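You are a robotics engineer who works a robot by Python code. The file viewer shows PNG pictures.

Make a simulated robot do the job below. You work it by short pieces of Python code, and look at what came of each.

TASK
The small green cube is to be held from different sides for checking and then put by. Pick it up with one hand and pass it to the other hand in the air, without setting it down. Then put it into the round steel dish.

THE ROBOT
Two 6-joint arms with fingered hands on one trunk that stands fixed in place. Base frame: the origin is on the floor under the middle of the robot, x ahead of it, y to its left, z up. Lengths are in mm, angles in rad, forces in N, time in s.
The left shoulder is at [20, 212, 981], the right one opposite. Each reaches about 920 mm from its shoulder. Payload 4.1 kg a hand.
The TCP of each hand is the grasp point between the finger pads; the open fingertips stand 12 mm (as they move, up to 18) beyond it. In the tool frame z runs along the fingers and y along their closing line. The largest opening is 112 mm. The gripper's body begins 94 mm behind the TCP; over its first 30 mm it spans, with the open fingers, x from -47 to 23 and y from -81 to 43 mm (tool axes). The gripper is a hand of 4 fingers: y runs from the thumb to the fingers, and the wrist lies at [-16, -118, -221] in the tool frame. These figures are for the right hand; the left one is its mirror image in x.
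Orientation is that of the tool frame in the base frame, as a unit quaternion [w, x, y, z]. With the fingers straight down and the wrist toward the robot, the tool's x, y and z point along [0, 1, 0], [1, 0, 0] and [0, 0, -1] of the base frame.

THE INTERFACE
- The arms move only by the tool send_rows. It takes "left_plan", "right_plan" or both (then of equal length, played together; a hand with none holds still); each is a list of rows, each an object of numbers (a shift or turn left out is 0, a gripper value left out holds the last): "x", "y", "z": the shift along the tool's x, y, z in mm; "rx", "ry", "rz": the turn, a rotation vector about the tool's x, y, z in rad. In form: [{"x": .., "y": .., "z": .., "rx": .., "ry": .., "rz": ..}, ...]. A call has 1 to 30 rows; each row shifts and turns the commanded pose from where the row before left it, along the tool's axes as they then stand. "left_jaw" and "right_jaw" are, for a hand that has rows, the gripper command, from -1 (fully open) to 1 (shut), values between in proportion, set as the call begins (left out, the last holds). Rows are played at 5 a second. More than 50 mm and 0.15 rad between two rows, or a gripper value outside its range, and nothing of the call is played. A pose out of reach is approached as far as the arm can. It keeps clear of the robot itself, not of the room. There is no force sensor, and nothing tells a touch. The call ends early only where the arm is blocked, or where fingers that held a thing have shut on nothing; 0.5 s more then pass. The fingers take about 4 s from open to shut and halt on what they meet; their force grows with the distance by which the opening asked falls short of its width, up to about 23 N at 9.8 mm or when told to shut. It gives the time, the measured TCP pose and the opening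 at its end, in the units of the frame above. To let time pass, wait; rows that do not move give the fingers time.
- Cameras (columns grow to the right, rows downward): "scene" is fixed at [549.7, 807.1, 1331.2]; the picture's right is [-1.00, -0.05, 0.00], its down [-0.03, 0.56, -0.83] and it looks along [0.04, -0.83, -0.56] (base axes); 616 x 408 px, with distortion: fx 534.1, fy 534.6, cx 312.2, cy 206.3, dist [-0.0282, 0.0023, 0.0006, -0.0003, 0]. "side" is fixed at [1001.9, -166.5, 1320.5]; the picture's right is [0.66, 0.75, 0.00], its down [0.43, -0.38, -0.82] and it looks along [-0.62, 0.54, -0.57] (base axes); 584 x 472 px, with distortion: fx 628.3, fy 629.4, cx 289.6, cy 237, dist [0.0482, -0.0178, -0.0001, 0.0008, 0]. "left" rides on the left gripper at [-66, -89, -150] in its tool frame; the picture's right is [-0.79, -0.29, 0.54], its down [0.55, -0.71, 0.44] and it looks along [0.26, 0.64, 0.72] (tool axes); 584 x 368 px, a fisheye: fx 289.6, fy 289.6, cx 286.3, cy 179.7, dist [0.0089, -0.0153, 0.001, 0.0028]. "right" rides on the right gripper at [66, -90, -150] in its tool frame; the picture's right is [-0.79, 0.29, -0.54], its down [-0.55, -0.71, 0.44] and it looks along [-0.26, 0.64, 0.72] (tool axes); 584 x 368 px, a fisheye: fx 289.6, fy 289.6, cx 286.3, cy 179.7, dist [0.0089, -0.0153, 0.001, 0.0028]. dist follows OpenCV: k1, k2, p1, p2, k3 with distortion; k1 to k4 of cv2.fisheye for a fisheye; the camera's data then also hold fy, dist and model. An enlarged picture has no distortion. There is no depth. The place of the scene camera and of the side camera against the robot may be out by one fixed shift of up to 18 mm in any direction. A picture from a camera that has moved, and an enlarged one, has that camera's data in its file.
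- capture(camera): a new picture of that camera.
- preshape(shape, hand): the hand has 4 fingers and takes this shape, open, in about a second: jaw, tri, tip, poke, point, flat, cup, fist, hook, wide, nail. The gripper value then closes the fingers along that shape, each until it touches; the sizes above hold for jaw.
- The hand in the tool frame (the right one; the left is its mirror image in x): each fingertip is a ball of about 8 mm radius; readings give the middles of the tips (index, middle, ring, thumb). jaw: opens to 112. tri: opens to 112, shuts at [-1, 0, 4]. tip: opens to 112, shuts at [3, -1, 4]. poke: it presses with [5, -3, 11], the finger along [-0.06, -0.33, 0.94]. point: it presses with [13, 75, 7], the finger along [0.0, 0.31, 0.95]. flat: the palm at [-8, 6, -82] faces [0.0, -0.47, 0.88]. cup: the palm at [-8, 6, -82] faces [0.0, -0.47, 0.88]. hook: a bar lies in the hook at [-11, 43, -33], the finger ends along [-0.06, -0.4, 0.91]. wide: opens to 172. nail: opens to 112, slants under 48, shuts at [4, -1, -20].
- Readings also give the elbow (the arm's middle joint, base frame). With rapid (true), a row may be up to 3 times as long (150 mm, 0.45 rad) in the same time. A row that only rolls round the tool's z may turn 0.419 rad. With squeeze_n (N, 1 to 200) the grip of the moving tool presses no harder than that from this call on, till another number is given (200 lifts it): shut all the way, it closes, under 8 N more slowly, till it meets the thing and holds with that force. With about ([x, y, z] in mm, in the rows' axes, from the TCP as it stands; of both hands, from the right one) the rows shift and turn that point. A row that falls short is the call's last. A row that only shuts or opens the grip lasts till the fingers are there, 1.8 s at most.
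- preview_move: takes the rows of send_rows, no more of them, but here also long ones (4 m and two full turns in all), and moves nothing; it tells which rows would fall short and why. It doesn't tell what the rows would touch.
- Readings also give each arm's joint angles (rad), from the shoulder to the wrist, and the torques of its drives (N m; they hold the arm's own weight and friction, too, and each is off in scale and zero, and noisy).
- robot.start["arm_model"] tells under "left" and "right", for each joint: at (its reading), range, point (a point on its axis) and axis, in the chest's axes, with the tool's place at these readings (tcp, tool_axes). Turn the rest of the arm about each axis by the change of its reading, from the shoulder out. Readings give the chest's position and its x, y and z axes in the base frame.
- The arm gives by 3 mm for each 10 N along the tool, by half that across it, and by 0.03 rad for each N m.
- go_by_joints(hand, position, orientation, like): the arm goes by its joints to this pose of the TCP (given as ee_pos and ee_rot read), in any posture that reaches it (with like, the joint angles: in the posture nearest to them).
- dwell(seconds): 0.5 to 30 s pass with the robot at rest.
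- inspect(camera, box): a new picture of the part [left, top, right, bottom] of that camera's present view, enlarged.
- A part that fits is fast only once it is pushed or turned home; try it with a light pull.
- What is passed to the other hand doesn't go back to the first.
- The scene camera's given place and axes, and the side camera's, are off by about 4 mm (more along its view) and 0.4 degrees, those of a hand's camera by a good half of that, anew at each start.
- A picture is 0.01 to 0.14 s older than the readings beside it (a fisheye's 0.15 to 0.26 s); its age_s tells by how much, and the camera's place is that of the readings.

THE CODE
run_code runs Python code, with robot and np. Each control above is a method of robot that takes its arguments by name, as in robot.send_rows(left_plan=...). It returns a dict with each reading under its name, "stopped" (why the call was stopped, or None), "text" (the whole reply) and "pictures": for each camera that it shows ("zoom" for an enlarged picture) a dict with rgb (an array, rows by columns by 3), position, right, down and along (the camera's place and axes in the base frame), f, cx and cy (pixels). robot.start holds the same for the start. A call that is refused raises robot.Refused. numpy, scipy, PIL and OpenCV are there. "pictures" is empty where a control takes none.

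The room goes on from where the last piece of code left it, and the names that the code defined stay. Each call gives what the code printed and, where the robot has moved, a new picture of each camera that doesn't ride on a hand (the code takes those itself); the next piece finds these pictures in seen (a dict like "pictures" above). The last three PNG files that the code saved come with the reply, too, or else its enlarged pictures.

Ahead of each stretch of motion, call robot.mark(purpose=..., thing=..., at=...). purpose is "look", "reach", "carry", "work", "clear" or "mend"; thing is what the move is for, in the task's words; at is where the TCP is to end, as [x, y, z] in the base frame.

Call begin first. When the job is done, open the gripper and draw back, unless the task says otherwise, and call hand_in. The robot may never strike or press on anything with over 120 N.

Request:
begin()

```text
The code runs in /workdir/runs/start0.
time_s: 0.0
left_ee_pos: [444.7, 394.2, 992.6]
left_ee_rot: [-0.001, 0.545, 0.839, 0.0]
left_width: 111.7
left_shape: jaw
left_fingertips: [[-12.4, 62.7, 4.2], [10.8, 63.8, 3.9], [34.1, 64.1, 0.2], [0.0, -64.1, 2.3]]
left_joint angles: [0.131, 0.0, 0.0, 2.246, -1.26, 0.464, 1.229]
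left_joint torques: [-2.8, -8.98, -0.27, -6.52, -0.88, -0.33, 0.04]
left_elbow: [56.9, 341.8, 1330.0]
right_ee_pos: [540.3, 0.7, 1049.1]
right_ee_rot: [0.0, 0.546, 0.838, 0.0]
right_width: 111.8
right_shape: jaw
right_fingertips: [[11.9, 63.3, 4.0], [-11.5, 64.1, 3.5], [-33.1, 65.1, -0.2], [0.0, -64.4, 1.0]]
right_joint angles: [-0.621, 0.482, 0.0, 1.67, -0.653, 0.628, 0.565]
right_joint torques: [-6.1, -15.11, 0.12, -5.14, -0.74, -1.0, -0.01]
right_elbow: [189.3, -205.7, 1317.3]
chest position: [-0.0, 0.7, 980.5]
chest axes: [[1.0, 0.0, 0.0], [0.0, 1.0, 0.0], [0.0, 0.0, 1.0]]
at 0 s; pictures: scene, side
```

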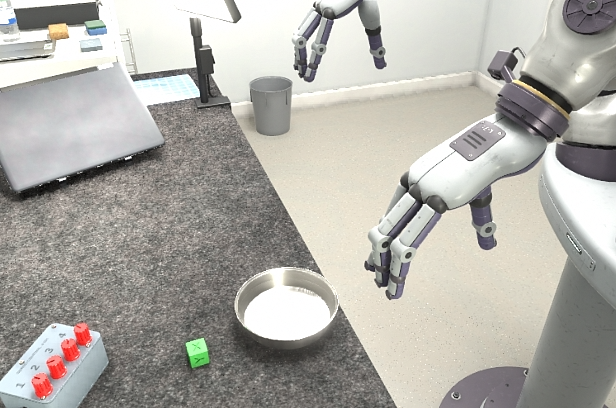

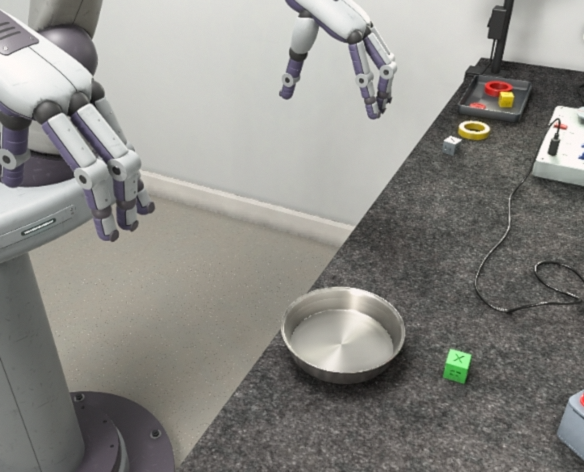

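```python
import numpy as np, cv2, json
from PIL import Image
S=robot.start
print(S.keys())
print(S['arm_model'])
for k,p in S['pictures'].items():
    print(k,{a:(b if a!='rgb' else b.shape) for a,b in p.items()})
z1=robot.inspect(camera='scene',box=[165,320,233,388])
z2=robot.inspect(camera='side',box=[420,330,496,406])
for z in (z1,z2):
    p=z['pictures']['zoom'];print({a:(b if a!='rgb' else b.shape) for a,b in p.items()})
```

```text
dict_keys(['stopped', 'text', 'time_s', 'left_ee_pos', 'left_ee_rot', 'left_width', 'left_shape', 'left_fingertips', 'left_joint angles', 'left_joint torques', 'left_elbow', 'right_ee_pos', 'right_ee_rot', 'right_width', 'right_shape', 'right_fingertips', 'right_joint angles', 'right_joint torques', 'right_elbow', 'chest position', 'chest axes', 'pictures', 'arm_model'])
{'left': {'at': [0.13073, 0.0007, 0.0, 2.24711, -1.26065, 0.46513, 1.22889], 'range': [[-2.25147, 2.25147], [-1.46608, 2.05949], [0.0, 0.0], [0.03491, 2.56563], [-2.86234, 2.86234], [-2.00713, 2.00713], [-3.00197, 3.00197]], 'point': [[20.0, 156.6, -151.4], [20.0, 211.9, 0.0], [20.1, 250.2, 104.9], [56.3, 344.0, 348.0], [148.3, 345.8, 317.6], [330.4, 361.3, 234.0], [368.9, 378.4, 178.1]], 'axis': [[0.0, 0.3429, 0.9394], [-0.1304, 0.9313, -0.34], [0.0, 0.0, 0.0], [-0.1304, 0.9313, -0.34], [-0.7728, 0.1193, 0.6234], [0.5517, 0.6119, 0.5668], [-0.5499, -0.244, 0.7988]], 'slides': [False, False, False, False, False, False, False], 'tcp': [445.1, 394.1, 12.6], 'tool_axes': [[-0.4058, 0.914, -0.0001], [0.914, 0.4058, -0.0002], [-0.0002, -0.0002, -1.0]]}, 'right': {'at': [-0.62204, 0.48101, 0.0, 1.66993, -0.6524, 0.62762, 0.56461], 'range': [[-2.25147, 2.25147], [-1.46608, 2.05949], [0.0, 0.0], [0.03491, 2.56563], [-2.86234, 2.86234], [-2.00713, 2.00713], [-3.00197, 3.00197]],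 'point': [[20.0, -156.6, -151.4], [20.0, -211.9, 0.0], [62.0, -217.6, 103.3], [186.1, -207.4, 335.0], [263.4, -148.9, 336.3], [439.1, -63.1, 290.1], [477.6, -46.0, 234.2]], 'axis': [[0.0, 0.3429, -0.9394], [-0.5827, 0.7634, 0.2787], [0.0, 0.0, 0.0], [-0.5827, 0.7634, 0.2787], [0.6798, 0.6458, -0.3478], [-0.7335, 0.5986, -0.322], [0.55, 0.2443, -0.7986]], 'slides': [False, False, False, False, False, False, False], 'tcp': [540.4, 0.0, 68.7], 'tool_axes': [[-0.4059, 0.9139, 0.0001], [0.914, 0.4059, 0.0001], [0.0, 0.0001, -1.0]]}}
scene {'position': array([ 549.7,  807.1, 1331.2]), 'right': array([-0.9988, -0.0488,  0.    ]), 'down': array([-0.0272,  0.5563, -0.8305]), 'along': array([ 0.0405, -0.8296, -0.557 ]), 'f': 534.1, 'cx': 312.2, 'cy': 206.3, 'fy': 534.6, 'dist': array([-0.0282,  0.0023,  0.0006, -0.0003,  0.    ]), 'model': 'radial', 'age_s': 0.034, 'rgb': (408, 616, 3)}
right {'position': array([ 432.2,   23.7, 1199.6]), 'right': array([ 0.5833, -0.6071,  0.5397]), 'down': array([-0.4243, -0.7942, -0.435 ]), 'along': array([ 0.6926,  0.0248, -0.7209]), 'f': 289.6, 'cx': 286.3, 'cy': 179.7, 'fy': 289.6, 'dist': array([ 0.0089, -0.0153,  0.001 ,  0.0028]), 'model': 'fisheye', 'age_s': 0.224, 'rgb': (368, 584, 3)}
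left {'position': array([ 388.9,  297.9, 1143.7]), 'right': array([ 0.0594, -0.8405, -0.5385]), 'down': array([-0.8734,  0.2175, -0.4358]), 'along': array([ 0.4834,  0.4962, -0.7213]), 'f': 289.6, 'cx': 286.3, 'cy': 179.7, 'fy': 289.6, 'dist': array([ 0.0089, -0.0153,  0.001 ,  0.0028]), 'model': 'fisheye', 'age_s': 0.223, 'rgb': (368, 584, 3)}
side {'position': array([1001.9, -166.5, 1320.5]), 'right': array([0.6586, 0.7525, 0.    ]), 'down': array([ 0.4304, -0.3767, -0.8203]), 'along': array([-0.6172,  0.5403, -0.572 ]), 'f': 628.3, 'cx': 289.6, 'cy': 237.0, 'fy': 629.4, 'dist': array([ 0.0482, -0.0178, -0.0001,  0.0008,  0.    ]), 'model': 'radial', 'age_s': 0.047, 'rgb': (472, 584, 3)}
{'position': array([ 549.7,  807.1, 1331.2]), 'right': array([-0.9988, -0.0488,  0.    ]), 'down': array([-0.0272,  0.5563, -0.8305]), 'along': array([ 0.0405, -0.8296, -0.557 ]), 'f': 3196.5, 'cx': 987.8, 'cy': -680.7, 'age_s': 0.034, 'rgb': (411, 616, 3)}
{'position': array([1001.9, -166.5, 1320.5]), 'right': array([0.6586, 0.7525, 0.    ]), 'down': array([ 0.4304, -0.3767, -0.8203]), 'along': array([-0.6172,  0.5403, -0.572 ]), 'f': 3950.7, 'cx': -760.2, 'cy': -580.1, 'age_s': 0.047, 'rgb': (475, 584, 3)}
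at 0 s; pictures: 002_zoom.png, 003_zoom.png
```

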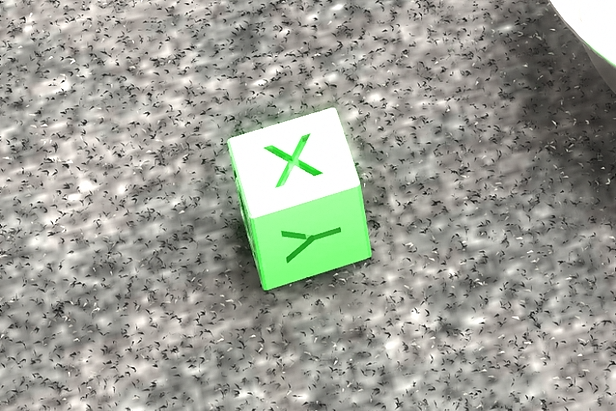

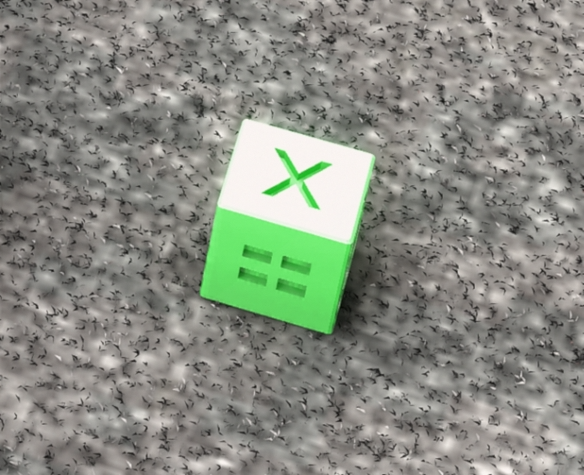

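```python
from scipy.spatial.transform import Rotation as Rot
from scipy.optimize import least_squares
def ray(p,uv):
    u,v=uv
    fy=p.get('fy',p['f'])
    K=np.array([[p['f'],0,p['cx']],[0,fy,p['cy']],[0,0,1.]])
    pt=np.array([[[u,v]]],float)
    if p.get('model')=='fisheye': x,y=cv2.fisheye.undistortPoints(pt,K,np.array(p['dist'],float))[0,0]
    elif 'dist' in p: x,y=cv2.undistortPoints(pt,K,np.array(p['dist'],float))[0,0]
    else: x,y=(u-p['cx'])/p['f'],(v-p['cy'])/fy
    d=x*np.array(p['right'])+y*np.array(p['down'])+np.array(p['along'])
    return np.array(p['position'],float),d/np.linalg.norm(d)
def proj(p,X):
    X=np.atleast_2d(np.array(X,float))
    R=np.array([p['right'],p['down'],p['along']]);c=(X-p['position'])@R.T
    fy=p.get('fy',p['f'])
    K=np.array([[p['f'],0,p['cx']],[0,fy,p['cy']],[0,0,1.]])
    if p.get('model')=='fisheye': return cv2.fisheye.projectPoints(c[None],np.zeros(3),np.zeros(3),K,np.array(p['dist'],float))[0][0]
    return cv2.projectPoints(c,np.zeros(3),np.zeros(3),K,np.array(p.get('dist',np.zeros(5)),float))[0][:,0]
def tri(*obs):
    A=np.zeros((3,3));b=np.zeros(3);rs=[ray(p,uv) for p,uv in obs]
    for o,d in rs:
        M=np.eye(3)-np.outer(d,d);A+=M;b+=M@o
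    X=np.linalg.solve(A,b)
    return X,[np.linalg.norm(np.cross(X-o,d)) for o,d in rs]
def onz(p,uv,z):
    o,d=ray(p,uv);return o+d*(z-o[2])/d[2]
a=z1['pictures']['zoom'];b=z2['pictures']['zoom']
np.set_printoptions(precision=3,suppress=True,linewidth=150)
print(tri((a,(293,160)),(b,(297,179))))
# scene top corners: TL(228,139), TR(336,107), BR(360,184), BL(249,218); bottom BL (264,290), BR (371,257)
# side: TL(244,118), TR(376,154), BR(353,244), BL(217,207); bottom BL(200,295), BR(332,334)
sa=[(228,139),(336,107),(360,184),(249,218)]
sb=[(244,118),(376,154),(353,244),(217,207)]
X,_=tri((a,(293,160)),(b,(297,179)))
for u in sa: print('a',onz(a,u,X[2]))
for u in sb: print('b',onz(b,u,X[2]))
d1=robot.inspect(camera='scene',box=[222,255,352,360])
d2=robot.inspect(camera='side',box=[270,275,420,395])
Image.fromarray(np.vstack([S['pictures']['left']['rgb'],S['pictures']['right']['rgb']])).save('h.png')
Image.fromarray(d1['pictures']['zoom']['rgb']).save('d1.png');Image.fromarray(d2['pictures']['zoom']['rgb']).save('d2.png')
```

```text
(array([731.864, 329.402, 778.334]), [np.float64(4.059546415580799), np.float64(4.059546415581059)])
a [744.242 322.179 778.334]
a [722.068 311.646 778.334]
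a [711.889 333.546 778.334]
a [734.132 344.161 778.334]
b [719.271 336.388 778.334]
b [741.592 347.447 778.334]
b [752.494 325.065 778.334]
b [730.203 313.704 778.334]
at 0 s; pictures: h.png, d1.png, d2.png
```

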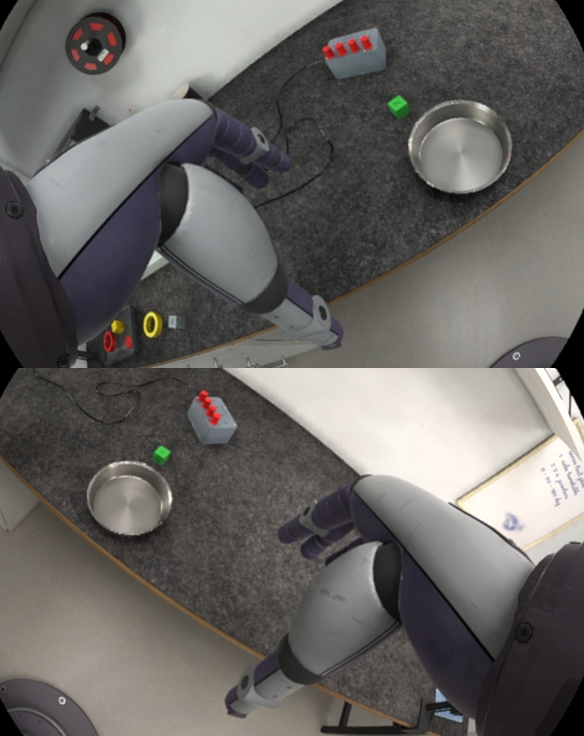

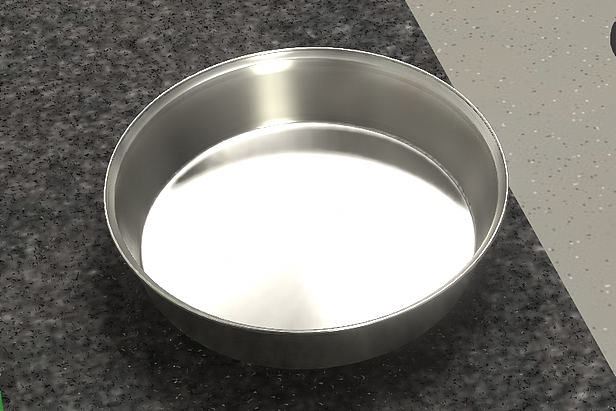

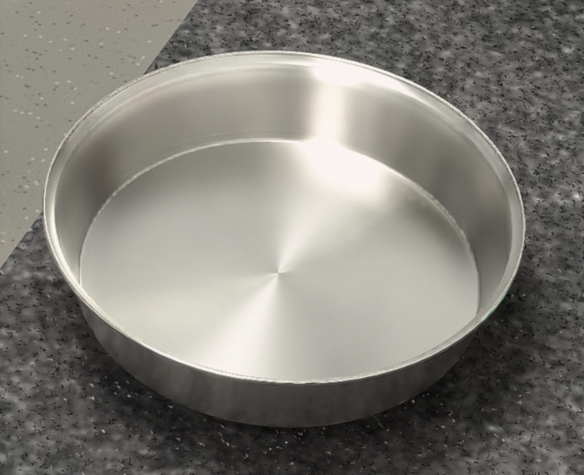

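```python
l1=robot.inspect(camera='left',box=[369,77,429,137])['pictures']['zoom']
r1=robot.inspect(camera='right',box=[132,57,192,117])['pictures']['zoom']
for p in (l1,r1): print({a_:(b_ if a_!='rgb' else b_.shape) for a_,b_ in p.items()})
```

```text
{'position': array([ 388.9,  297.9, 1143.7]), 'right': array([ 0.059, -0.841, -0.538]), 'down': array([-0.873,  0.217, -0.436]), 'along': array([ 0.483,  0.496, -0.721]), 'f': 2178.6, 'cx': -643.1, 'cy': 899.4, 'age_s': 0.223, 'rgb': (584, 584, 3)}
{'position': array([ 432.2,   23.7, 1199.6]), 'right': array([ 0.583, -0.607,  0.54 ]), 'down': array([-0.424, -0.794, -0.435]), 'along': array([ 0.693,  0.025, -0.721]), 'f': 2012.8, 'cx': 1273.9, 'cy': 1027.7, 'age_s': 0.224, 'rgb': (584, 584, 3)}
at 0 s; pictures: 006_zoom.png, 007_zoom.png
```

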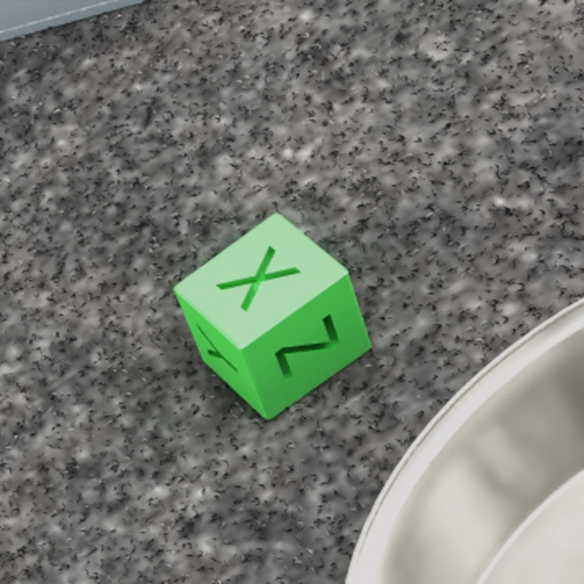

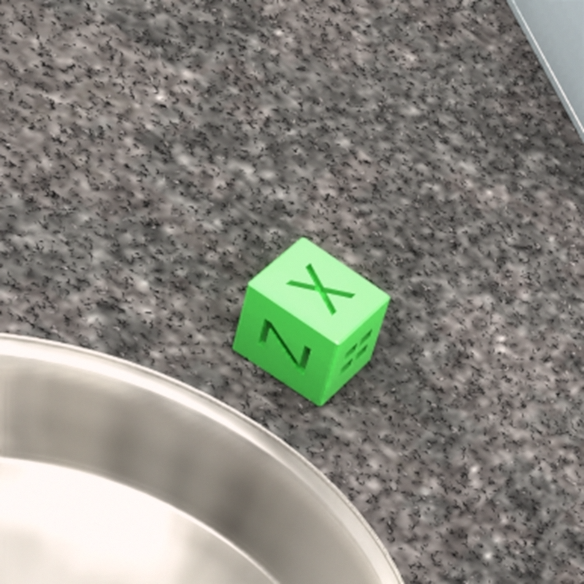

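```python
obs={'a':(a,(293,160)),'b':(b,(297,179)),'l':(l1,(259,278)),'r':(r1,(320,289))}
import itertools
for c in itertools.combinations(obs,2): print(c,tri(*[obs[k] for k in c]))
print(tri(*obs.values()))
X,_=tri(obs['l'],obs['r'])
for u in [(277,212),(347,269),(243,349),(174,289)]: print('l',onz(l1,u,X[2]))
for u in [(303,237),(390,297),(336,342),(248,284)]: print('r',onz(r1,u,X[2]))
# corner pairs l,r
print(tri((l1,(243,349)),(r1,(248,284))),tri((l1,(268,420)),(r1,(233,347))))
print(tri((l1,(347,269)),(r1,(336,342))),tri((l1,(372,346)),(r1,(321,406))))
l2=robot.inspect(camera='left',box=[395,85,525,205])['pictures']['zoom']
r2=robot.inspect(camera='right',box=[75,80,185,180])['pictures']['zoom']
```

```text
('a', 'b') (array([731.864, 329.402, 778.334]), [np.float64(4.059546415580799), np.float64(4.059546415581059)])
('a', 'l') (array([724.205, 334.763, 783.963]), [np.float64(2.554438141101009), np.float64(2.554438141101312)])
('a', 'r') (array([725.54 , 332.06 , 782.709]), [np.float64(1.2944872041723094), np.float64(1.2944872041722641)])
('b', 'l') (array([732.407, 336.972, 771.662]), [np.float64(0.011295786617569166), np.float64(0.011295786617717844)])
('b', 'r') (array([731.732, 339.32 , 770.757]), [np.float64(1.1372558481505795), np.float64(1.1372558481504693)])
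('l', 'r') (array([728.347, 336.541, 776.271]), [np.float64(0.14077819400521116), np.float64(0.14077819400531089)])
(array([729.28 , 333.871, 777.459]), [np.float64(5.693109155008962), np.float64(5.360448263175311), np.float64(3.075049257595479), np.float64(2.4735220565049825)])
l [744.028 330.783 776.271]
l [722.73  320.335 776.271]
l [711.183 341.889 776.271]
l [733.041 352.946 776.271]
r [734.106 352.622 776.271]
r [744.665 330.469 776.271]
r [722.579 320.705 776.271]
r [712.005 341.824 776.271]
(array([712.062, 342.051, 775.689]), [np.float64(0.28550143224574764), np.float64(0.28550143224578733)]) (array([712.704, 342.73 , 751.153]), [np.float64(0.4461146253887095), np.float64(0.4461146253888156)])
(array([722.183, 320.297, 776.862]), [np.float64(0.00811265909999555), np.float64(0.008112659099916274)]) (array([723.478, 320.489, 750.98 ]), [np.float64(0.3676070052311077), np.float64(0.36760700523098555)])
at 0 s; pictures: 008_zoom.png, 009_zoom.png
```

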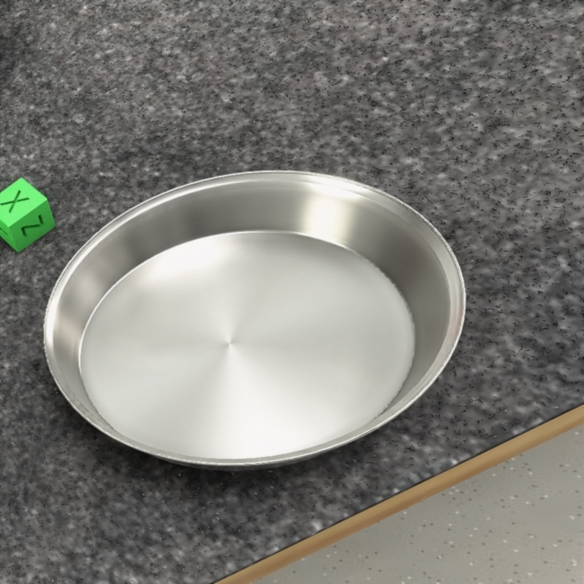

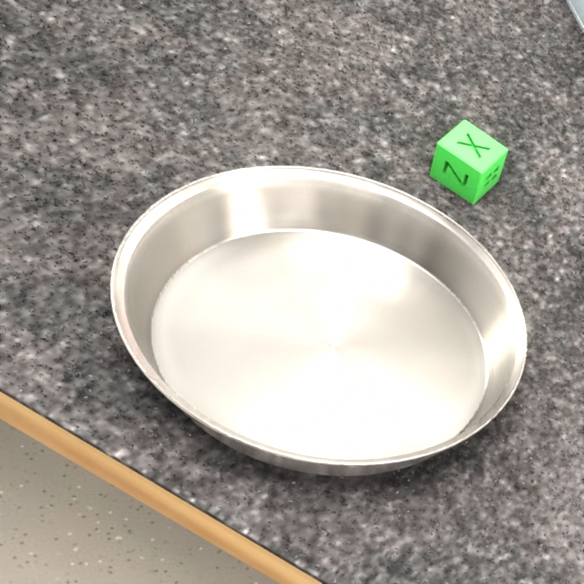

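```python
print(tri((l2,(230,343)),(r2,(333,346))))
D2=d2['pictures']['zoom'];D1=d1['pictures']['zoom']
print(tri((l2,(230,343)),(D2,(279,273))))
rimL=[(44,332),(100,229),(200,180),(285,170),(400,203),(466,300),(420,395),(300,455),(220,464),(120,440)]
rimR=[(111,280),(150,209),(275,166),(400,191),(500,275),(527,345),(480,427),(350,465),(230,437),(140,360)]
def res(p):
    out=[]
    for cam,pts in ((l2,rimL),(r2,rimR)):
        for u in pts: out.append(np.linalg.norm(onz(cam,u,p[2])[:2]-p[:2])-p[3])
    return out
s=least_squares(res,[620,290,785,70]);print(s.x,np.round(s.fun,1))
AM=S['arm_model'];CH=np.array(S['chest position'])
def fk(h,q,allp=False):
    m=AM[h];R=np.eye(3);t=np.zeros(3);pts=[]
    for i in range(7):
        ax=np.array(m['axis'][i]);pt=np.array(m['point'][i]);pts.append(R@pt+t+CH)
        if np.linalg.norm(ax)<.5: continue
        Ri=Rot.from_rotvec(ax/np.linalg.norm(ax)*(q[i]-m['at'][i])).as_matrix()
        t=t+R@(pt-Ri@pt);R=R@Ri
    P=R@np.array(m['tcp'])+t+CH;T=R@np.array(m['tool_axes']).T
    return (P,T,pts) if allp else (P,T)
def q2R(q): return Rot.from_quat([q[1],q[2],q[3],q[0]]).as_matrix()
def R2q(R):
    q=Rot.from_matrix(R).as_quat();return [q[3],q[0],q[1],q[2]]
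for h in('left','right'):
    P,T,pts=fk(h,S[h+'_joint angles'],True);print(P,T,q2R(S[h+'_ee_rot']));print([(np.round((p-P)@T)) for p in pts])
print(S['text'][:300])
```

```text
(array([612.424, 259.666, 764.063]), [np.float64(0.5654203522645748), np.float64(0.5654203522646178)])
(array([615.017, 258.995, 758.542]), [np.float64(0.015305873478972214), np.float64(0.015305873478870009)])
[612.562 259.536 793.05   74.105] [ 0.3  0.6  0.3  0.3 -0.6  0.8  0.7  0.   0.5  0.3 -0.2 -0.5  0.3  0.4 -2.   0.5 -0.5  0.3  0.1 -1.6]
[445.465 394.956 993.777] [[-0.406  0.914  0.002]
 [ 0.914  0.406 -0.001]
 [-0.002  0.001 -1.   ]] [[-0.407  0.914 -0.002]
 [ 0.914  0.407  0.001]
 [ 0.002 -0.001 -1.   ]]
[array([ -44., -486.,  164.]), array([   6., -463.,   13.]), array([  41., -447.,  -92.]), array([ 112., -376., -335.]), array([  76., -291., -305.]), array([  17., -118., -221.]), array([  17.,  -76., -165.])]
[ 540.635    0.261 1048.481] [[-0.405  0.914 -0.001]
 [ 0.914  0.405 -0.001]
 [-0.    -0.001 -1.   ]] [[-0.404  0.915  0.   ]
 [ 0.915  0.404  0.   ]
 [ 0.     0.    -1.   ]]
[array([  68., -539.,  220.]), array([  18., -562.,   69.]), array([  -5., -526.,  -35.]), array([ -46., -408., -266.]), array([ -24., -314., -268.]), array([ -17., -118., -221.]), array([ -17.,  -76., -166.])]
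time_s: 0.0
left_ee_pos: [444.7, 394.2, 992.6]
left_ee_rot: [-0.001, 0.545, 0.839, 0.0]
left_width: 111.7
left_shape: jaw
left_fingertips: [[-12.4, 62.7, 4.2], [10.8, 63.8, 3.9], [34.1, 64.1, 0.2], [0.0, -64.1, 2.3]]
left_joint angles: [0.131, 0.0, 0.0, 2.246, -1.26, 0.464, 1.229]
left_joint torques
at 0 s; pictures: none, as the robot has not moved
```

```python
f1=robot.inspect(camera='scene',box=[340,150,520,310])['pictures']['zoom']
f2=robot.inspect(camera='side',box=[260,0,420,130])['pictures']['zoom']
f3=robot.inspect(camera='side',box=[0,90,190,250])['pictures']['zoom']
```

```text
at 0 s; pictures: 010_zoom.png, 011_zoom.png, 012_zoom.png
```

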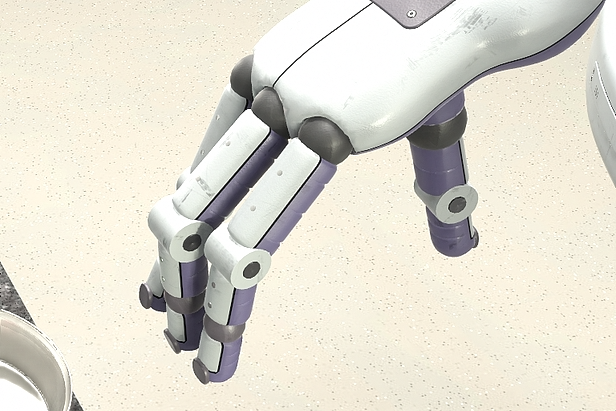

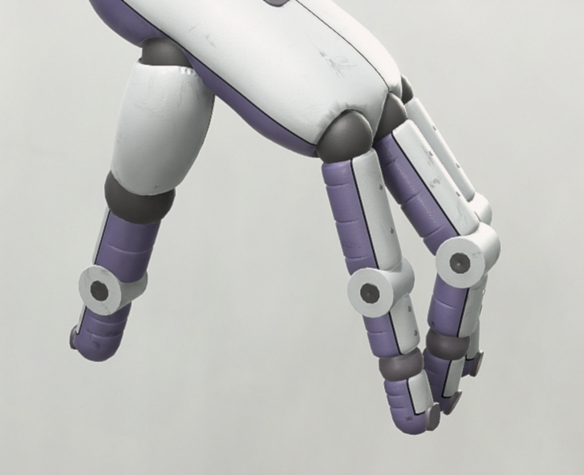

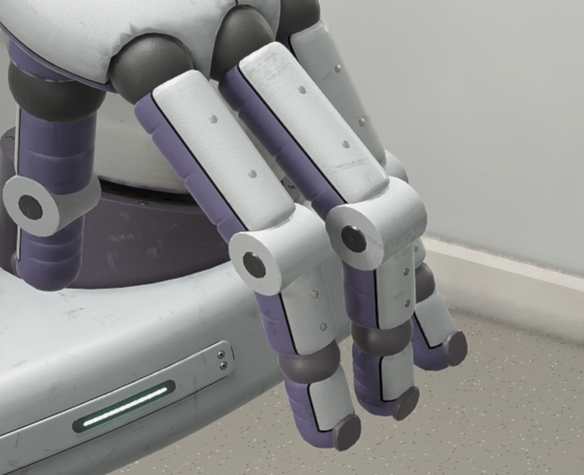

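```python
IDX=[0,1,3,4,5,6]
def ik(h,P,T,q0):
    rg=np.array(AM[h]['range'])[IDX]
    def full(x):
        q=np.zeros(7);q[IDX]=x;return q
    def f(x):
        p,t=fk(h,full(x));return np.r_[(p-P),300*Rot.from_matrix(t@T.T).as_rotvec()]
    x0=np.clip(np.array(q0)[IDX],rg[:,0]+1e-3,rg[:,1]-1e-3)
    s=least_squares(f,x0,bounds=(rg[:,0],rg[:,1]),max_nfev=40)
    return full(s.x),np.linalg.norm(s.fun)
def frame(y,z):
    z=np.array(z,float);z/=np.linalg.norm(z);y=np.array(y,float);y-=z*(y@z);y/=np.linalg.norm(y)
    return np.array([np.cross(y,z),y,z]).T
def down(yawdeg,tilt=0):
    w=np.radians(yawdeg);T=frame([np.cos(w),np.sin(w),0],[0,0,-1])
    return T@Rot.from_rotvec([-np.radians(tilt),0,0]).as_matrix()
qL0=np.array(S['left_joint angles']);qR0=np.array(S['right_joint angles'])
cube=np.array([728.3,336.5,763.7])
qLp,e=ik('left',cube+[0,0,5],down(25.5),qL0);print('pick',qLp,e)
for yaw in (25,38,50):
  for tl in (0,15):
    qRp,e=ik('right',np.array([612.5,259.5,772]),down(yaw,tl),qR0);print('place',yaw,tl,qRp,e,down(yaw,tl)[:,2])
qRp,e=ik('right',np.array([612.5,259.5,772]),down(38,0),qR0)
import time;t0=time.time()
for H in ([560,120,960],[620,150,930],[500,100,1000]):
  H=np.array(H,float)
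  for psi in (0,15):
    Rz=Rot.from_euler('z',psi,degrees=True).as_matrix()
    for phL,phR in ((0,-90),(-45,45),(45,-45),(-90,0),(0,90),(-45,-135),(-135,-45)):
        TL=Rz@frame([np.cos(np.radians(phL)),0,np.sin(np.radians(-phL))],[0,-1,0])
        TR=Rz@frame([np.cos(np.radians(phR)),0,np.sin(np.radians(-phR))],[0,1,0])
        ql,el=ik('left',H,TL,qLp);qr,er=ik('right',H,TR,qR0)
        print(H,psi,phL,phR,ql[IDX].round(2),round(el),qr[IDX].round(2),round(er))
print(time.time()-t0)
```

```text
pick [ 0.125  0.999  0.     1.368 -1.501  0.463  1.521] 2.6729909288280247e-13
place 25 0 [-0.72   1.404  0.     1.019 -0.977  0.484  1.01 ] 1.824314162839727e-13 [ 0.  0. -1.]
place 25 15 [-0.595  1.306  0.     1.389 -2.305  0.44   2.235] 4.724586985576936e-13 [ 0.235  0.109 -0.966]
place 38 0 [-0.703  1.41   0.     0.935 -0.633  0.437  0.48 ] 2.1368574836404766e-12 [ 0.  0. -1.]
place 38 15 [-0.502  1.298  0.     1.307 -2.72   0.208  2.406] 1.234789949319743e-12 [ 0.204  0.159 -0.966]
place 50 0 [-0.682  1.457  0.     0.73  -0.232  0.551 -0.09 ] 2.7268888933661963e-13 [ 0.  0. -1.]
place 50 15 [-0.643  1.319  0.     1.146 -0.065  0.011 -0.274] 5.677999743935957 [ 0.166  0.198 -0.966]
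[560. 120. 960.] 0 0 -90 [ 0.26  0.73  2.14 -1.24 -1.19  1.62] 0 [-0.12  1.31  1.47 -1.35 -1.8   0.37] 0
[560. 120. 960.] 0 -45 45 [ 0.31  0.97  1.91 -1.41 -1.66  0.99] 0 [-0.27  0.79  1.61  1.5   0.49  0.03] 0
[560. 120. 960.] 0 45 -45 [ 0.25  0.58  2.06 -1.7  -0.77  2.73] 0 [-0.22  1.14  1.89 -0.9  -1.63  0.83] 0
[560. 120. 960.] 0 -90 0 [ 0.31  1.18  1.45 -1.69 -1.98  0.54] 0 [-0.33  0.92  2.08 -0.59 -1.18  1.43] 0
[560. 120. 960.] 0 0 90 [ 0.26  0.73  2.14 -1.24 -1.19  1.62] 0 [-0.34  0.87  1.29  0.71  0.91  1.49] 0
[560. 120. 960.] 0 -45 -135 [ 0.31  0.97  1.91 -1.41 -1.66  0.99] 0 [-0.1   1.45  0.93 -1.74 -1.9   0.03] 0
[560. 120. 960.] 0 -135 -45 [ 0.28  1.15  1.26 -2.02 -2.01 -0.08] 46 [-0.22  1.14  1.89 -0.9  -1.63  0.83] 0
[560. 120. 960.] 15 0 -90 [ 0.15  0.69  2.33 -0.8  -1.27  1.38] 0 [-0.12  1.47  1.05 -1.47 -1.88  0.74] 0
[560. 120. 960.] 15 -45 45 [ 0.26  0.92  2.14 -1.14 -1.71  0.74] 0 [-0.26  0.88  1.38  1.1   0.75  0.32] 0
[560. 120. 960.] 15 45 -45 [ 0.11  0.5   2.27 -1.07 -0.66  2.36] 0 [-0.14  1.2   1.66 -1.21 -1.57  1.09] 0
[560. 120. 960.] 15 -90 0 [ 0.32  1.07  1.76 -1.57 -1.89  0.24] 0 [-0.2   0.96  1.92 -1.05 -1.11  1.68] 0
[560. 120. 960.] 15 0 90 [ 0.15  0.69  2.33 -0.8  -1.27  1.38] 0 [-0.32  1.03  0.94  0.62  1.27  1.45] 0
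[560. 120. 960.] 15 -45 -135 [ 0.26  0.92  2.14 -1.14 -1.71  0.74] 0 [-0.13  1.58  0.61 -1.73 -2.01  0.3 ] 38
[560. 120. 960.] 15 -135 -45 [ 0.32  1.13  1.36 -1.95 -1.97 -0.21] 0 [-0.14  1.2   1.66 -1.21 -1.57  1.09] 0
[620. 150. 930.] 0 0 -90 [ 0.32  0.88  1.85 -1.35 -1.17  1.77] 0 [-0.15  1.6   0.88 -1.27 -1.71  0.67] 0
[620. 150. 930.] 0 -45 45 [ 0.34  1.13  1.55 -1.43 -1.64  1.19] 0 [-0.3   0.98  1.32  1.32  0.49  0.25] 0
[620. 150. 930.] 0 45 -45 [ 0.31  0.76  1.76 -1.87 -0.83  2.88] 0 [-0.23  1.32  1.53 -0.89 -1.51  0.97] 0
[620. 150. 930.] 0 -90 0 [ 0.32  1.46  0.83 -1.55 -2.    0.9 ] 0 [-0.32  1.09  1.79 -0.63 -1.07  1.52] 0
[620. 150. 930.] 0 0 90 [ 0.32  0.88  1.85 -1.35 -1.17  1.77] 0 [-0.34  1.1   0.91  0.64  1.02  1.6 ] 0
[620. 150. 930.] 0 -45 -135 [ 0.34  1.13  1.55 -1.43 -1.64  1.19] 0 [-0.12  1.7   0.44 -1.61 -1.84  0.28] 37
[620. 150. 930.] 0 -135 -45 [ 0.31  1.3   0.95 -1.93 -2.01  0.09] 77 [-0.23  1.32  1.53 -0.89 -1.51  0.97] 0
[620. 150. 930.] 15 0 -90 [ 0.22  0.81  2.08 -0.91 -1.2   1.49] 0 [-0.14  1.77  0.43 -1.35 -1.75  1.06] 30
[620. 150. 930.] 15 -45 45 [ 0.3   1.05  1.83 -1.17 -1.64  0.9 ] 0 [-0.27  1.09  1.03  0.99  0.8   0.49] 0
[620. 150. 930.] 15 45 -45 [ 0.2   0.65  2.04 -1.27 -0.67  2.51] 0 [-0.16  1.42  1.22 -1.2  -1.49  1.29] 0
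[620. 150. 930.] 15 -90 0 [ 0.34  1.25  1.35 -1.51 -1.9   0.48] 0 [-0.21  1.15  1.59 -1.12 -1.04  1.81] 0
[620. 150. 930.] 15 0 90 [ 0.22  0.81  2.08 -0.91 -1.2   1.49] 0 [-0.32  1.45  0.1   0.59  1.61  1.69] 3
[620. 150. 930.] 15 -45 -135 [ 0.3   1.05  1.83 -1.17 -1.64  0.9 ] 0 [-0.13  1.7   0.43 -1.66 -1.96  0.36] 85
[620. 150. 930.] 15 -135 -45 [ 0.34  1.34  0.9  -1.84 -2.01  0.04] 17 [-0.16  1.42  1.22 -1.2  -1.49  1.29] 0
[ 500.  100. 1000.] 0 0 -90 [ 0.21  0.56  2.39 -1.16 -1.21  1.54] 0 [-0.12  1.11  1.84 -1.39 -1.84  0.2 ] 0
[ 500.  100. 1000.] 0 -45 45 [ 0.28  0.81  2.2  -1.39 -1.67  0.86] 0 [-0.29  0.6   1.84  1.59  0.48 -0.05] 0
[ 500.  100. 1000.] 0 45 -45 [ 0.19  0.39  2.28 -1.62 -0.74  2.68] 0 [-0.24  0.97  2.18 -0.89 -1.7   0.73] 0
[ 500.  100. 1000.] 0 -90 0 [ 0.29  0.98  1.82 -1.74 -1.94  0.35] 0 [-0.38  0.75  2.32 -0.53 -1.23  1.39] 0
[ 500.  100. 1000.] 0 0 90 [ 0.21  0.56  2.39 -1.16 -1.21  1.54] 0 [-0.37  0.66  1.55  0.74  0.85  1.46] 0
[ 500.  100. 1000.] 0 -45 -135 [ 0.28  0.81  2.2  -1.39 -1.67  0.86] 0 [-0.09  1.16  1.47 -1.82 -1.85 -0.23] 0
[ 500.  100. 1000.] 0 -135 -45 [ 0.26  1.    1.53 -2.09 -2.01 -0.2 ] 21 [-0.24  0.97  2.18 -0.89 -1.7   0.73] 0
[ 500.  100. 1000.] 15 0 -90 [ 0.06  0.53  2.56 -0.7  -1.31  1.33] 0 [-0.11  1.21  1.55 -1.55 -1.89  0.49] 0
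[ 500.  100. 1000.] 15 -45 45 [ 0.21  0.77  2.41 -1.11 -1.76  0.62] 0 [-0.27  0.68  1.63  1.16  0.71  0.25] 0
[ 500.  100. 1000.] 15 45 -45 [ 0.01  0.31  2.46 -0.95 -0.64  2.32] 0 [-0.15  1.01  1.98 -1.2  -1.62  0.96] 0
[ 500.  100. 1000.] 15 -90 0 [ 0.3   0.9   2.08 -1.6  -1.89  0.08] 0 [-0.23  0.78  2.18 -1.   -1.14  1.6 ] 0
[ 500.  100. 1000.] 15 0 90 [ 0.06  0.53  2.56 -0.7  -1.31  1.33] 0 [-0.35  0.8   1.28  0.65  1.18  1.41] 0
[ 500.  100. 1000.] 15 -45 -135 [ 0.21  0.77  2.41 -1.11 -1.76  0.62] 0 [-0.12  1.29  1.15 -1.89 -2.01  0.01] 17
[ 500.  100. 1000.] 15 -135 -45 [ 0.31  0.92  1.74 -1.99 -1.89 -0.37] 0 [-0.15  1.01  1.98 -1.2  -1.62  0.96] 0
1.0869808197021484
at 0 s; pictures: none, as the robot has not moved
```

```python
robot.mark(purpose='reach',thing='small green cube',at=[728,336,765])
r=robot.preshape(shape='tip',hand='left');print(r['text'])
f1=robot.inspect(camera='scene',box=[340,150,520,310])['pictures']['zoom']
f2=robot.inspect(camera='side',box=[260,0,420,130])['pictures']['zoom']
c=robot.capture(camera='left')['pictures']['left']
for n,p in (('f1',f1),('f2',f2),('c',c)): Image.fromarray(p['rgb']).save(n+'.png')
```

```text
time_s: 0.9
left_ee_pos: [444.6, 394.2, 992.6]
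left_ee_rot: [-0.001, 0.545, 0.839, 0.0]
left_width: 108.2
left_shape: tip
left_fingertips: [[-11.6, 61.8, 3.5], [11.4, -13.9, -32.6], [27.5, -17.9, -36.2], [0.0, -64.1, 2.3]]
left_joint angles: [0.131, 0.0, 0.0, 2.248, -1.26, 0.466, 1.229]
left_joint torques: [-3.36, -8.98, -0.06, -6.76, -0.84, -0.32, 0.01]
left_elbow: [56.9, 341.8, 1330.0]
right_ee_pos: [540.3, 0.7, 1049.1]
right_ee_rot: [0.0, 0.546, 0.838, 0.0]
right_width: 111.8
right_shape: jaw
right_fingertips: [[11.9, 63.3, 4.0], [-11.5, 64.1, 3.5], [-33.1, 65.1, -0.2], [0.0, -64.4, 1.0]]
right_joint angles: [-0.621, 0.482, 0.0, 1.67, -0.653, 0.628, 0.565]
right_joint torques: [-5.8, -14.76, -0.04, -4.88, -0.74, -0.97, 0.0]
right_elbow: [189.3, -205.7, 1317.3]
chest position: [-0.0, 0.7, 980.5]
chest axes: [[1.0, 0.0, 0.0], [0.0, 1.0, 0.0], [0.0, 0.0, 1.0]]
at 1 s; pictures: scene, side, f1.png, f2.png, c.png
```

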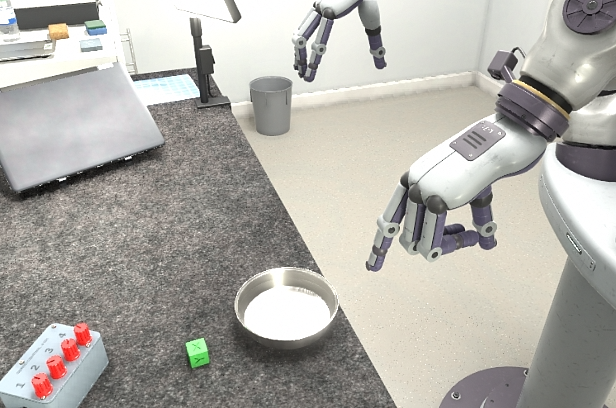

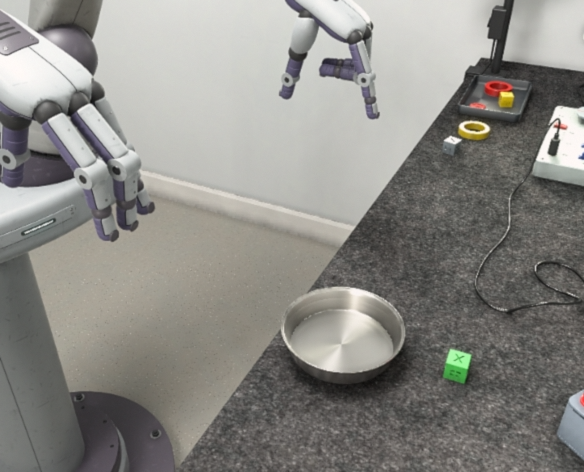

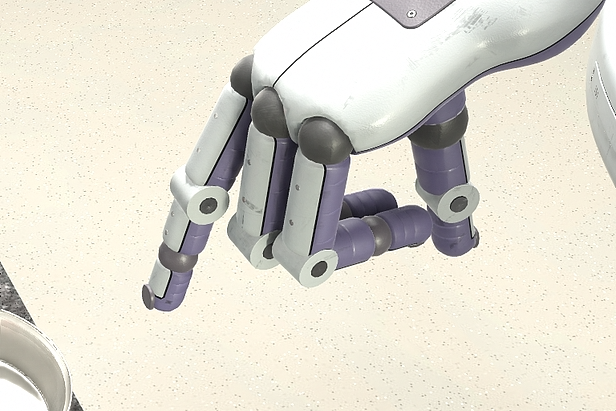

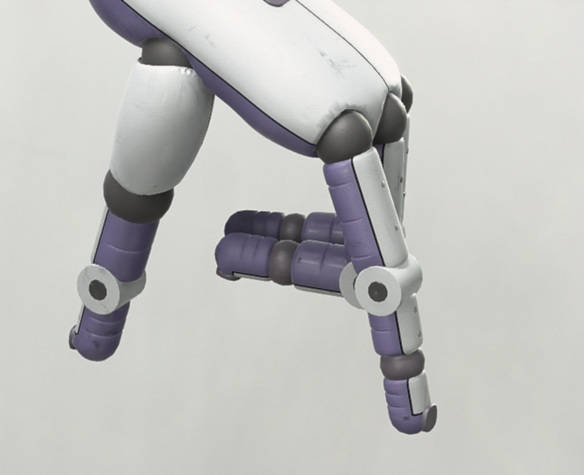

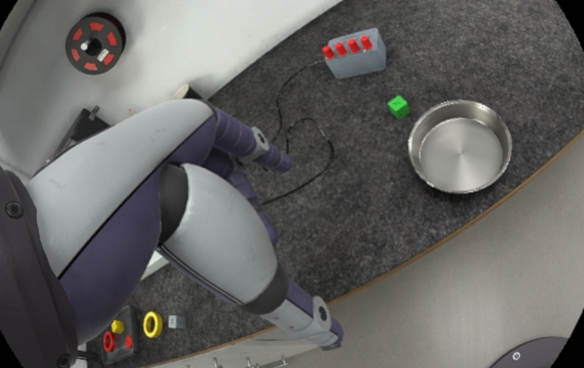

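```python
from scipy.optimize import minimize
def Ry(a): return Rot.from_rotvec([0,a,0]).as_matrix()
def Rzz(a): return Rot.from_rotvec([0,0,a]).as_matrix()
FLIP=Rot.from_rotvec([0,np.pi,0]).as_matrix()
def full(x):
    q=np.zeros(7);q[IDX]=x;return q
W=np.array([1.5,1.5,1.2,.8,1,.7])
rng=np.random.default_rng(0)
def solve(sg,al,q5min):
    Tc=down(25.5);TLp=Tc@Ry(-al)
    qp,e=ik('left',cube+[0,0,5],TLp,qL0)
    def cons(x):
        pl,tl=fk('left',full(x[:6]));pr,tr=fk('right',full(x[6:]))
        want=tl@Ry(al)@FLIP@Rzz(sg*np.pi/2)
        return np.r_[(pl-pr)/100,Rot.from_matrix(tr@want.T).as_rotvec()],pl,tl,tr
    def f(x):
        c,pl,tl,tr=cons(x)
        return np.r_[c*50,W*(x[:6]-qp[IDX]),.7*W*(x[6:]-qR0[IDX]),.7*W*(x[6:]-qRp[IDX]),max(0,930-pl[2])/10]
    lo=np.r_[np.array(AM['left']['range'])[IDX,0],np.array(AM['right']['range'])[IDX,0]]+.3
    hi=np.r_[np.array(AM['left']['range'])[IDX,1],np.array(AM['right']['range'])[IDX,1]]-.3
    lo[4]=q5min;lo[10]=0.4;lo[2]=lo[8]=.7
    best=None
    for k in range(5):
        x0=np.clip(np.r_[qp[IDX],qR0[IDX]]+rng.normal(0,.7,12),lo+.01,hi-.01)
        s=least_squares(f,x0,bounds=(lo,hi),max_nfev=80)
        if best is None or s.cost<best.cost: best=s
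    c,pl,tl,tr=cons(best.x)
    print(sg,round(al,2),q5min,'cost',round(best.cost,2),'pick',qp[IDX].round(2),'\n  ',best.x.round(2),pl.round(),'zL',tl[:,2].round(2),'yL',tl[:,1].round(2),'zR',tr[:,2].round(2),'yR',tr[:,1].round(2))
for sg in (1,-1):
    for al in (0,.45):
        for q5 in (.4,-1.7): solve(sg,al,q5)
```

```text
1 0 0.4 cost 3.98 pick [ 0.13  1.    1.37 -1.5   0.46  1.52] 
   [-0.15  0.78  1.75 -0.66  1.71 -0.03 -1.41  1.47  1.35 -1.69  1.54  0.98] [349. 340. 930.] zL [-0.78  0.63  0.05] yL [-0.    0.08 -1.  ] zR [ 0.78 -0.63 -0.06] yR [0.63 0.77 0.06]
1 0 -1.7 cost 2.83 pick [ 0.13  1.    1.37 -1.5   0.46  1.52] 
   [ 0.02  0.77  1.38 -1.42 -1.22  1.88 -0.36  0.67  1.    0.59  0.81  1.44] [ 651.   54. 1189.] zL [-0.14 -0.99 -0.1 ] yL [ 0.82 -0.17  0.54] zR [0.14 0.99 0.1 ] yR [ 0.55  0.01 -0.84]
1 0.45 0.4 cost 3.86 pick [ 0.21  0.97  1.32 -0.49  0.06  0.72] 
   [ 0.17  1.09  2.27 -0.1   1.71  0.26 -1.72  0.95  1.66 -0.64  0.98  0.45] [114. 275. 929.] zL [-0.54  0.11  0.83] yL [-0.84 -0.05 -0.54] zR [ 0.48 -0.53 -0.7 ] yR [ 0.25  0.85 -0.47]
1 0.45 -1.7 cost 3.18 pick [ 0.21  0.97  1.32 -0.49  0.06  0.72] 
   [ 0.05  0.94  1.44 -1.17 -1.64  1.79 -0.37  0.72  0.99  0.63  0.87  1.25] [ 631.   84. 1166.] zL [-0.25 -0.92  0.31] yL [ 0.79 -0.01  0.61] zR [-0.02  1.    0.04] yR [ 0.61  0.04 -0.79]
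-1 0 0.4 cost 3.52 pick [ 0.13  1.    1.37 -1.5   0.46  1.52] 
   [ 0.31  0.85  1.35  0.97  1.52  1.63 -0.43  0.92  1.3   0.65  0.68  0.6 ] [539. 162. 930.] zL [ 0.4  -0.87  0.31] yL [-0.56 -0.49 -0.67] zR [-0.4   0.87 -0.31] yR [ 0.73  0.09 -0.68]
-1 0 -1.7 cost 3.52 pick [ 0.13  1.    1.37 -1.5   0.46  1.52] 
   [ 0.32  0.85  1.35  0.97  1.52  1.63 -0.43  0.92  1.3   0.65  0.68  0.6 ] [539. 162. 930.] zL [ 0.4  -0.87  0.31] yL [-0.56 -0.49 -0.67] zR [-0.4   0.87 -0.31] yR [ 0.73  0.09 -0.68]
-1 0.45 0.4 cost 2.44 pick [ 0.21  0.97  1.32 -0.49  0.06  0.72] 
   [ 0.28  0.85  1.38  1.17  1.26  1.55 -0.49  0.93  1.29  0.27  0.43  0.73] [606. 150. 930.] zL [ 0.59 -0.74  0.33] yL [-0.35 -0.6  -0.72] zR [-0.21  0.8  -0.57] yR [ 0.91 -0.05 -0.41]
-1 0.45 -1.7 cost 3.9 pick [ 0.21  0.97  1.32 -0.49  0.06  0.72] 
   [-0.22  0.76  1.39 -0.58  1.7   1.49 -1.18  1.39  1.56 -1.65  1.47 -0.93] [460. 259. 930.] zL [-0.66 -0.19 -0.72] yL [ 0.16  0.91 -0.39] zR [0.92 0.01 0.4 ] yR [ 0.37 -0.42 -0.83]
at 1 s; pictures: none, as the robot has not moved
```

```python
last=r
def pose(h,r=None):
    r=r or last;return np.array(r[h+'_ee_pos'],float),q2R(r[h+'_ee_rot'])
def rows_from(P0,T0,poses):
    rows=[];P,T=P0,T0
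    for p,t in poses:
        d=T.T@(p-P);w=Rot.from_matrix(T.T@t).as_rotvec()
        rows.append(dict(x=float(d[0]),y=float(d[1]),z=float(d[2]),rx=float(w[0]),ry=float(w[1]),rz=float(w[2])));P,T=p,t
    return rows
def ease(n):
    u=np.arange(1,n+1)/n;return u*u*(3-2*u)
def bez(pts,s):
    pts=[np.array(p,float) for p in pts]
    while len(pts)>1: pts=[p*(1-s)+q*s for p,q in zip(pts,pts[1:])]
    return pts[0]
def slerp(T0,T1,s): return T0@Rot.from_rotvec(s*Rot.from_matrix(T0.T@T1).as_rotvec()).as_matrix()
def curve(P0,T0,ctrl,T1,n): return [(bez([P0]+list(ctrl),s),slerp(T0,T1,s)) for s in ease(n)]
def mx(rows): return max(np.linalg.norm([r['x'],r['y'],r['z']]) for r in rows),max(np.linalg.norm([r['rx'],r['ry'],r['rz']]) for r in rows)
def show(r,hs=('left','right')):
    print('t',r['time_s'],'stopped',r['stopped'])
    for h in hs: print(h,r[h+'_ee_pos'],r[h+'_ee_rot'],'w',r[h+'_width'],r[h+'_fingertips'],'\n   q',r[h+'_joint angles'],r[h+'_joint torques'])
TLp=down(25.7)
Pg=cube-TLp@np.array([-4,0,4.5])
P0,T0=pose('left')
poses=curve(P0,T0,[Pg+[-20,5,170],Pg+[0,0,42]],TLp,16)
rows=rows_from(P0,T0,poses);print(mx(rows),Pg)
q=qL0
for p,t in poses[::3]:
    q,e=ik('left',p,t,q);print(p.round(),q[IDX].round(2))
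pv=robot.preview_move(left_plan=rows);print(pv['text'])
robot.mark(purpose='reach',thing='small green cube',at=Pg.round().tolist())
last=robot.send_rows(left_plan=rows,left_jaw=0.15);show(last,['left'])
c=robot.capture(camera='left')['pictures']['left']
u=proj(c,cube)[0];print(u)
l3=robot.inspect(camera='left',box=[int(u[0]-70),int(u[1]-55),int(u[0]+70),int(u[1]+85)])['pictures']['zoom']
Image.fromarray(c['rgb']).save('c.png');Image.fromarray(l3['rgb']).save('l3.png')
```

```text
(np.float64(35.918617940266955), np.float64(0.002796341454073933)) [726.565 340.104 768.2  ]
[450. 393. 991.] [ 0.13  0.02  2.24 -1.27  0.47  1.24]
[521. 380. 974.] [ 0.09  0.21  2.07 -1.31  0.49  1.31]
[618. 362. 936.] [ 0.06  0.49  1.77 -1.28  0.52  1.31]
[690. 348. 884.] [ 0.05  0.74  1.5  -1.24  0.54  1.27]
[721. 341. 833.] [ 0.07  0.89  1.37 -1.28  0.52  1.31]
[727. 340. 810.] [ 0.09  0.94  1.35 -1.34  0.5   1.37]
every row is in reach
left fingertips at the last pose, as now bent (base frame): [[788.0, 355.0, 808.0], [710.0, 343.0, 845.0], [699.0, 356.0, 847.0], [670.0, 312.0, 809.0]]
t 4.6 stopped None
left [727.8, 340.2, 811.2] [0.001, 0.535, 0.845, -0.001] w 45.2 [[-8.5, 30.5, 4.7], [10.8, -16.1, -34.9], [26.7, -21.7, -45.9], [-0.9, -33.3, 3.1]] 
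   q [0.091, 0.937, 0.0, 1.346, -1.319, 0.497, 1.344] [-7.62, -23.16, 0.01, -6.09, -0.91, -0.32, 0.07]
[328.787 254.815]
at 5 s; pictures: scene, side, c.png, l3.png
```

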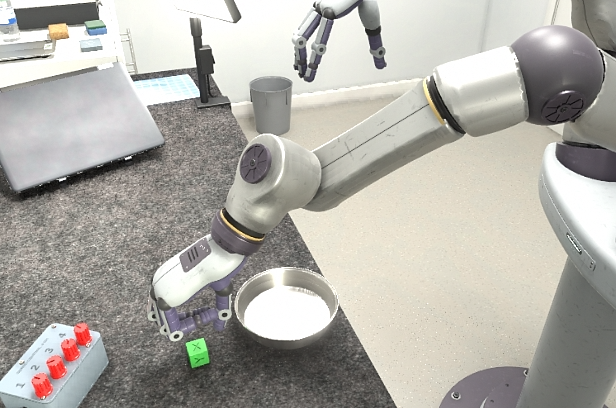

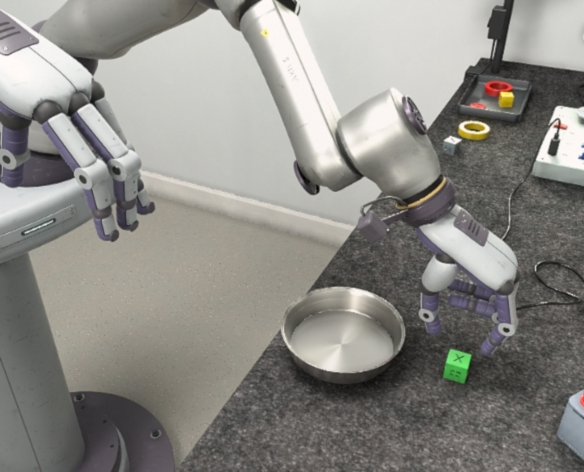

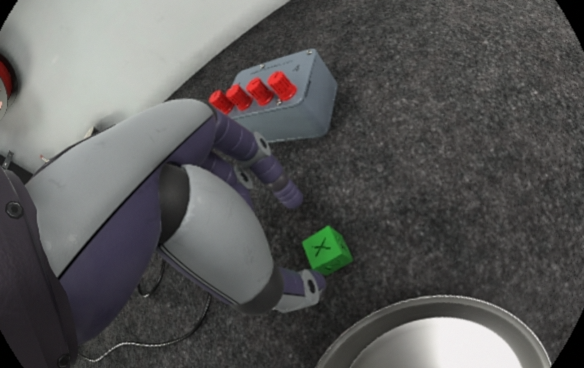

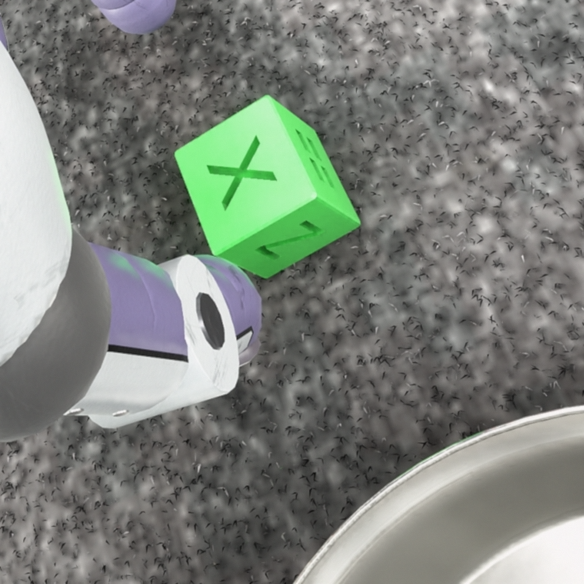

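```python
def cube_pts(C,T,s=25): return {k:C+T@(np.array(k)*s/2) for k in itertools.product((-1,1),repeat=3)}
def draw(p,C,T,name,s=25,tips=(),r=None):
    im=p['rgb'].copy();pts=cube_pts(C,T,s)
    for k in pts:
        for j in pts:
            if sum(np.array(k)!=np.array(j))==1:
                u=proj(p,[pts[k],pts[j]]);cv2.line(im,tuple(int(round(v)) for v in u[0]),tuple(int(round(v)) for v in u[1]),(255,0,0),1)
    for h in tips:
        P,Tt=pose(h,r)
        for i in (0,3):
            X=P+Tt@np.array((r or last)[h+'_fingertips'][i]);u=proj(p,X)[0]
            rad=8*p['f']/((X-p['position'])@p['along'])
            cv2.circle(im,(int(u[0]),int(u[1])),int(rad),(255,255,0),1)
    Image.fromarray(im).save(name)
print(tri((l3,(241,173)),obs['l']),tri((l3,(241,173)),obs['l'],obs['r']),onz(l3,(241,173),776.2))
Tc=Rot.from_euler('z',25.7,degrees=True).as_matrix()
corr=[(l3,(1,-1,1),(269,95)),(l3,(1,1,1),(174,153)),(l3,(-1,-1,1),(316,195)),(l3,(-1,-1,-1),(361,223)),(l3,(1,-1,-1),(315,131)),(l3,(-1,1,-1),(266,279)),(l3,(0,0,1),(241,173)),
(l1,(1,-1,1),(277,212)),(l1,(-1,-1,1),(347,269)),(l1,(-1,1,1),(243,349)),(l1,(1,1,1),(174,289)),(l1,(-1,1,-1),(268,420)),(l1,(-1,-1,-1),(372,346)),
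(r1,(1,1,1),(303,237)),(r1,(1,-1,1),(390,297)),(r1,(-1,-1,1),(336,342)),(r1,(-1,1,1),(248,284)),(r1,(-1,1,-1),(233,347)),(r1,(-1,-1,-1),(321,406))]
def f(x):
    T=Rzz(x[3]);return np.concatenate([(proj(p,x[:3]+T@(np.array(k)*x[4]/2))[0]-u)*1200/p['f'] for p,k,u in corr])
s=least_squares(f,np.r_[cube,.45,25]);print(s.x,np.degrees(s.x[3]),s.fun.round(1))
draw(l3,cube,Tc,'l3.png',tips=['left'])
s3=robot.inspect(camera='side',box=[400,290,530,395])['pictures']['zoom']
s4=robot.inspect(camera='scene',box=[135,295,255,375])['pictures']['zoom']
draw(s3,cube,Tc,'s3.png',tips=['left']);draw(s4,cube,Tc,'s4.png',tips=['left'])
```

```text
(array([731.1  , 337.438, 774.   ]), [np.float64(0.9022749239242948), np.float64(0.9022749239242905)]) (array([730.448, 337.535, 774.484]), [np.float64(1.0797309917211289), np.float64(0.9394229457936617), np.float64(0.8023194635834419)]) [730.996 337.214 776.2  ]
[731.3   337.953 761.476   0.454  24.855] 26.030246351913213 [-0.8  1.7  2.1  1.7  1.2  2.6  1.   2.4 -1.4 -1.1  1.7 -0.1  2.   2.  -4.1 -1.7 -2.8 -0.5 -4.7 -1.4 -3.9 -2.1 -2.6 -0.8 -2.8 -1.   2.3 -0.5  2.8
 -0.6  4.2  1.4  2.2 -0.4  1.4  1.6  1.7  1.1]
at 5 s; pictures: l3.png, s3.png, s4.png
```

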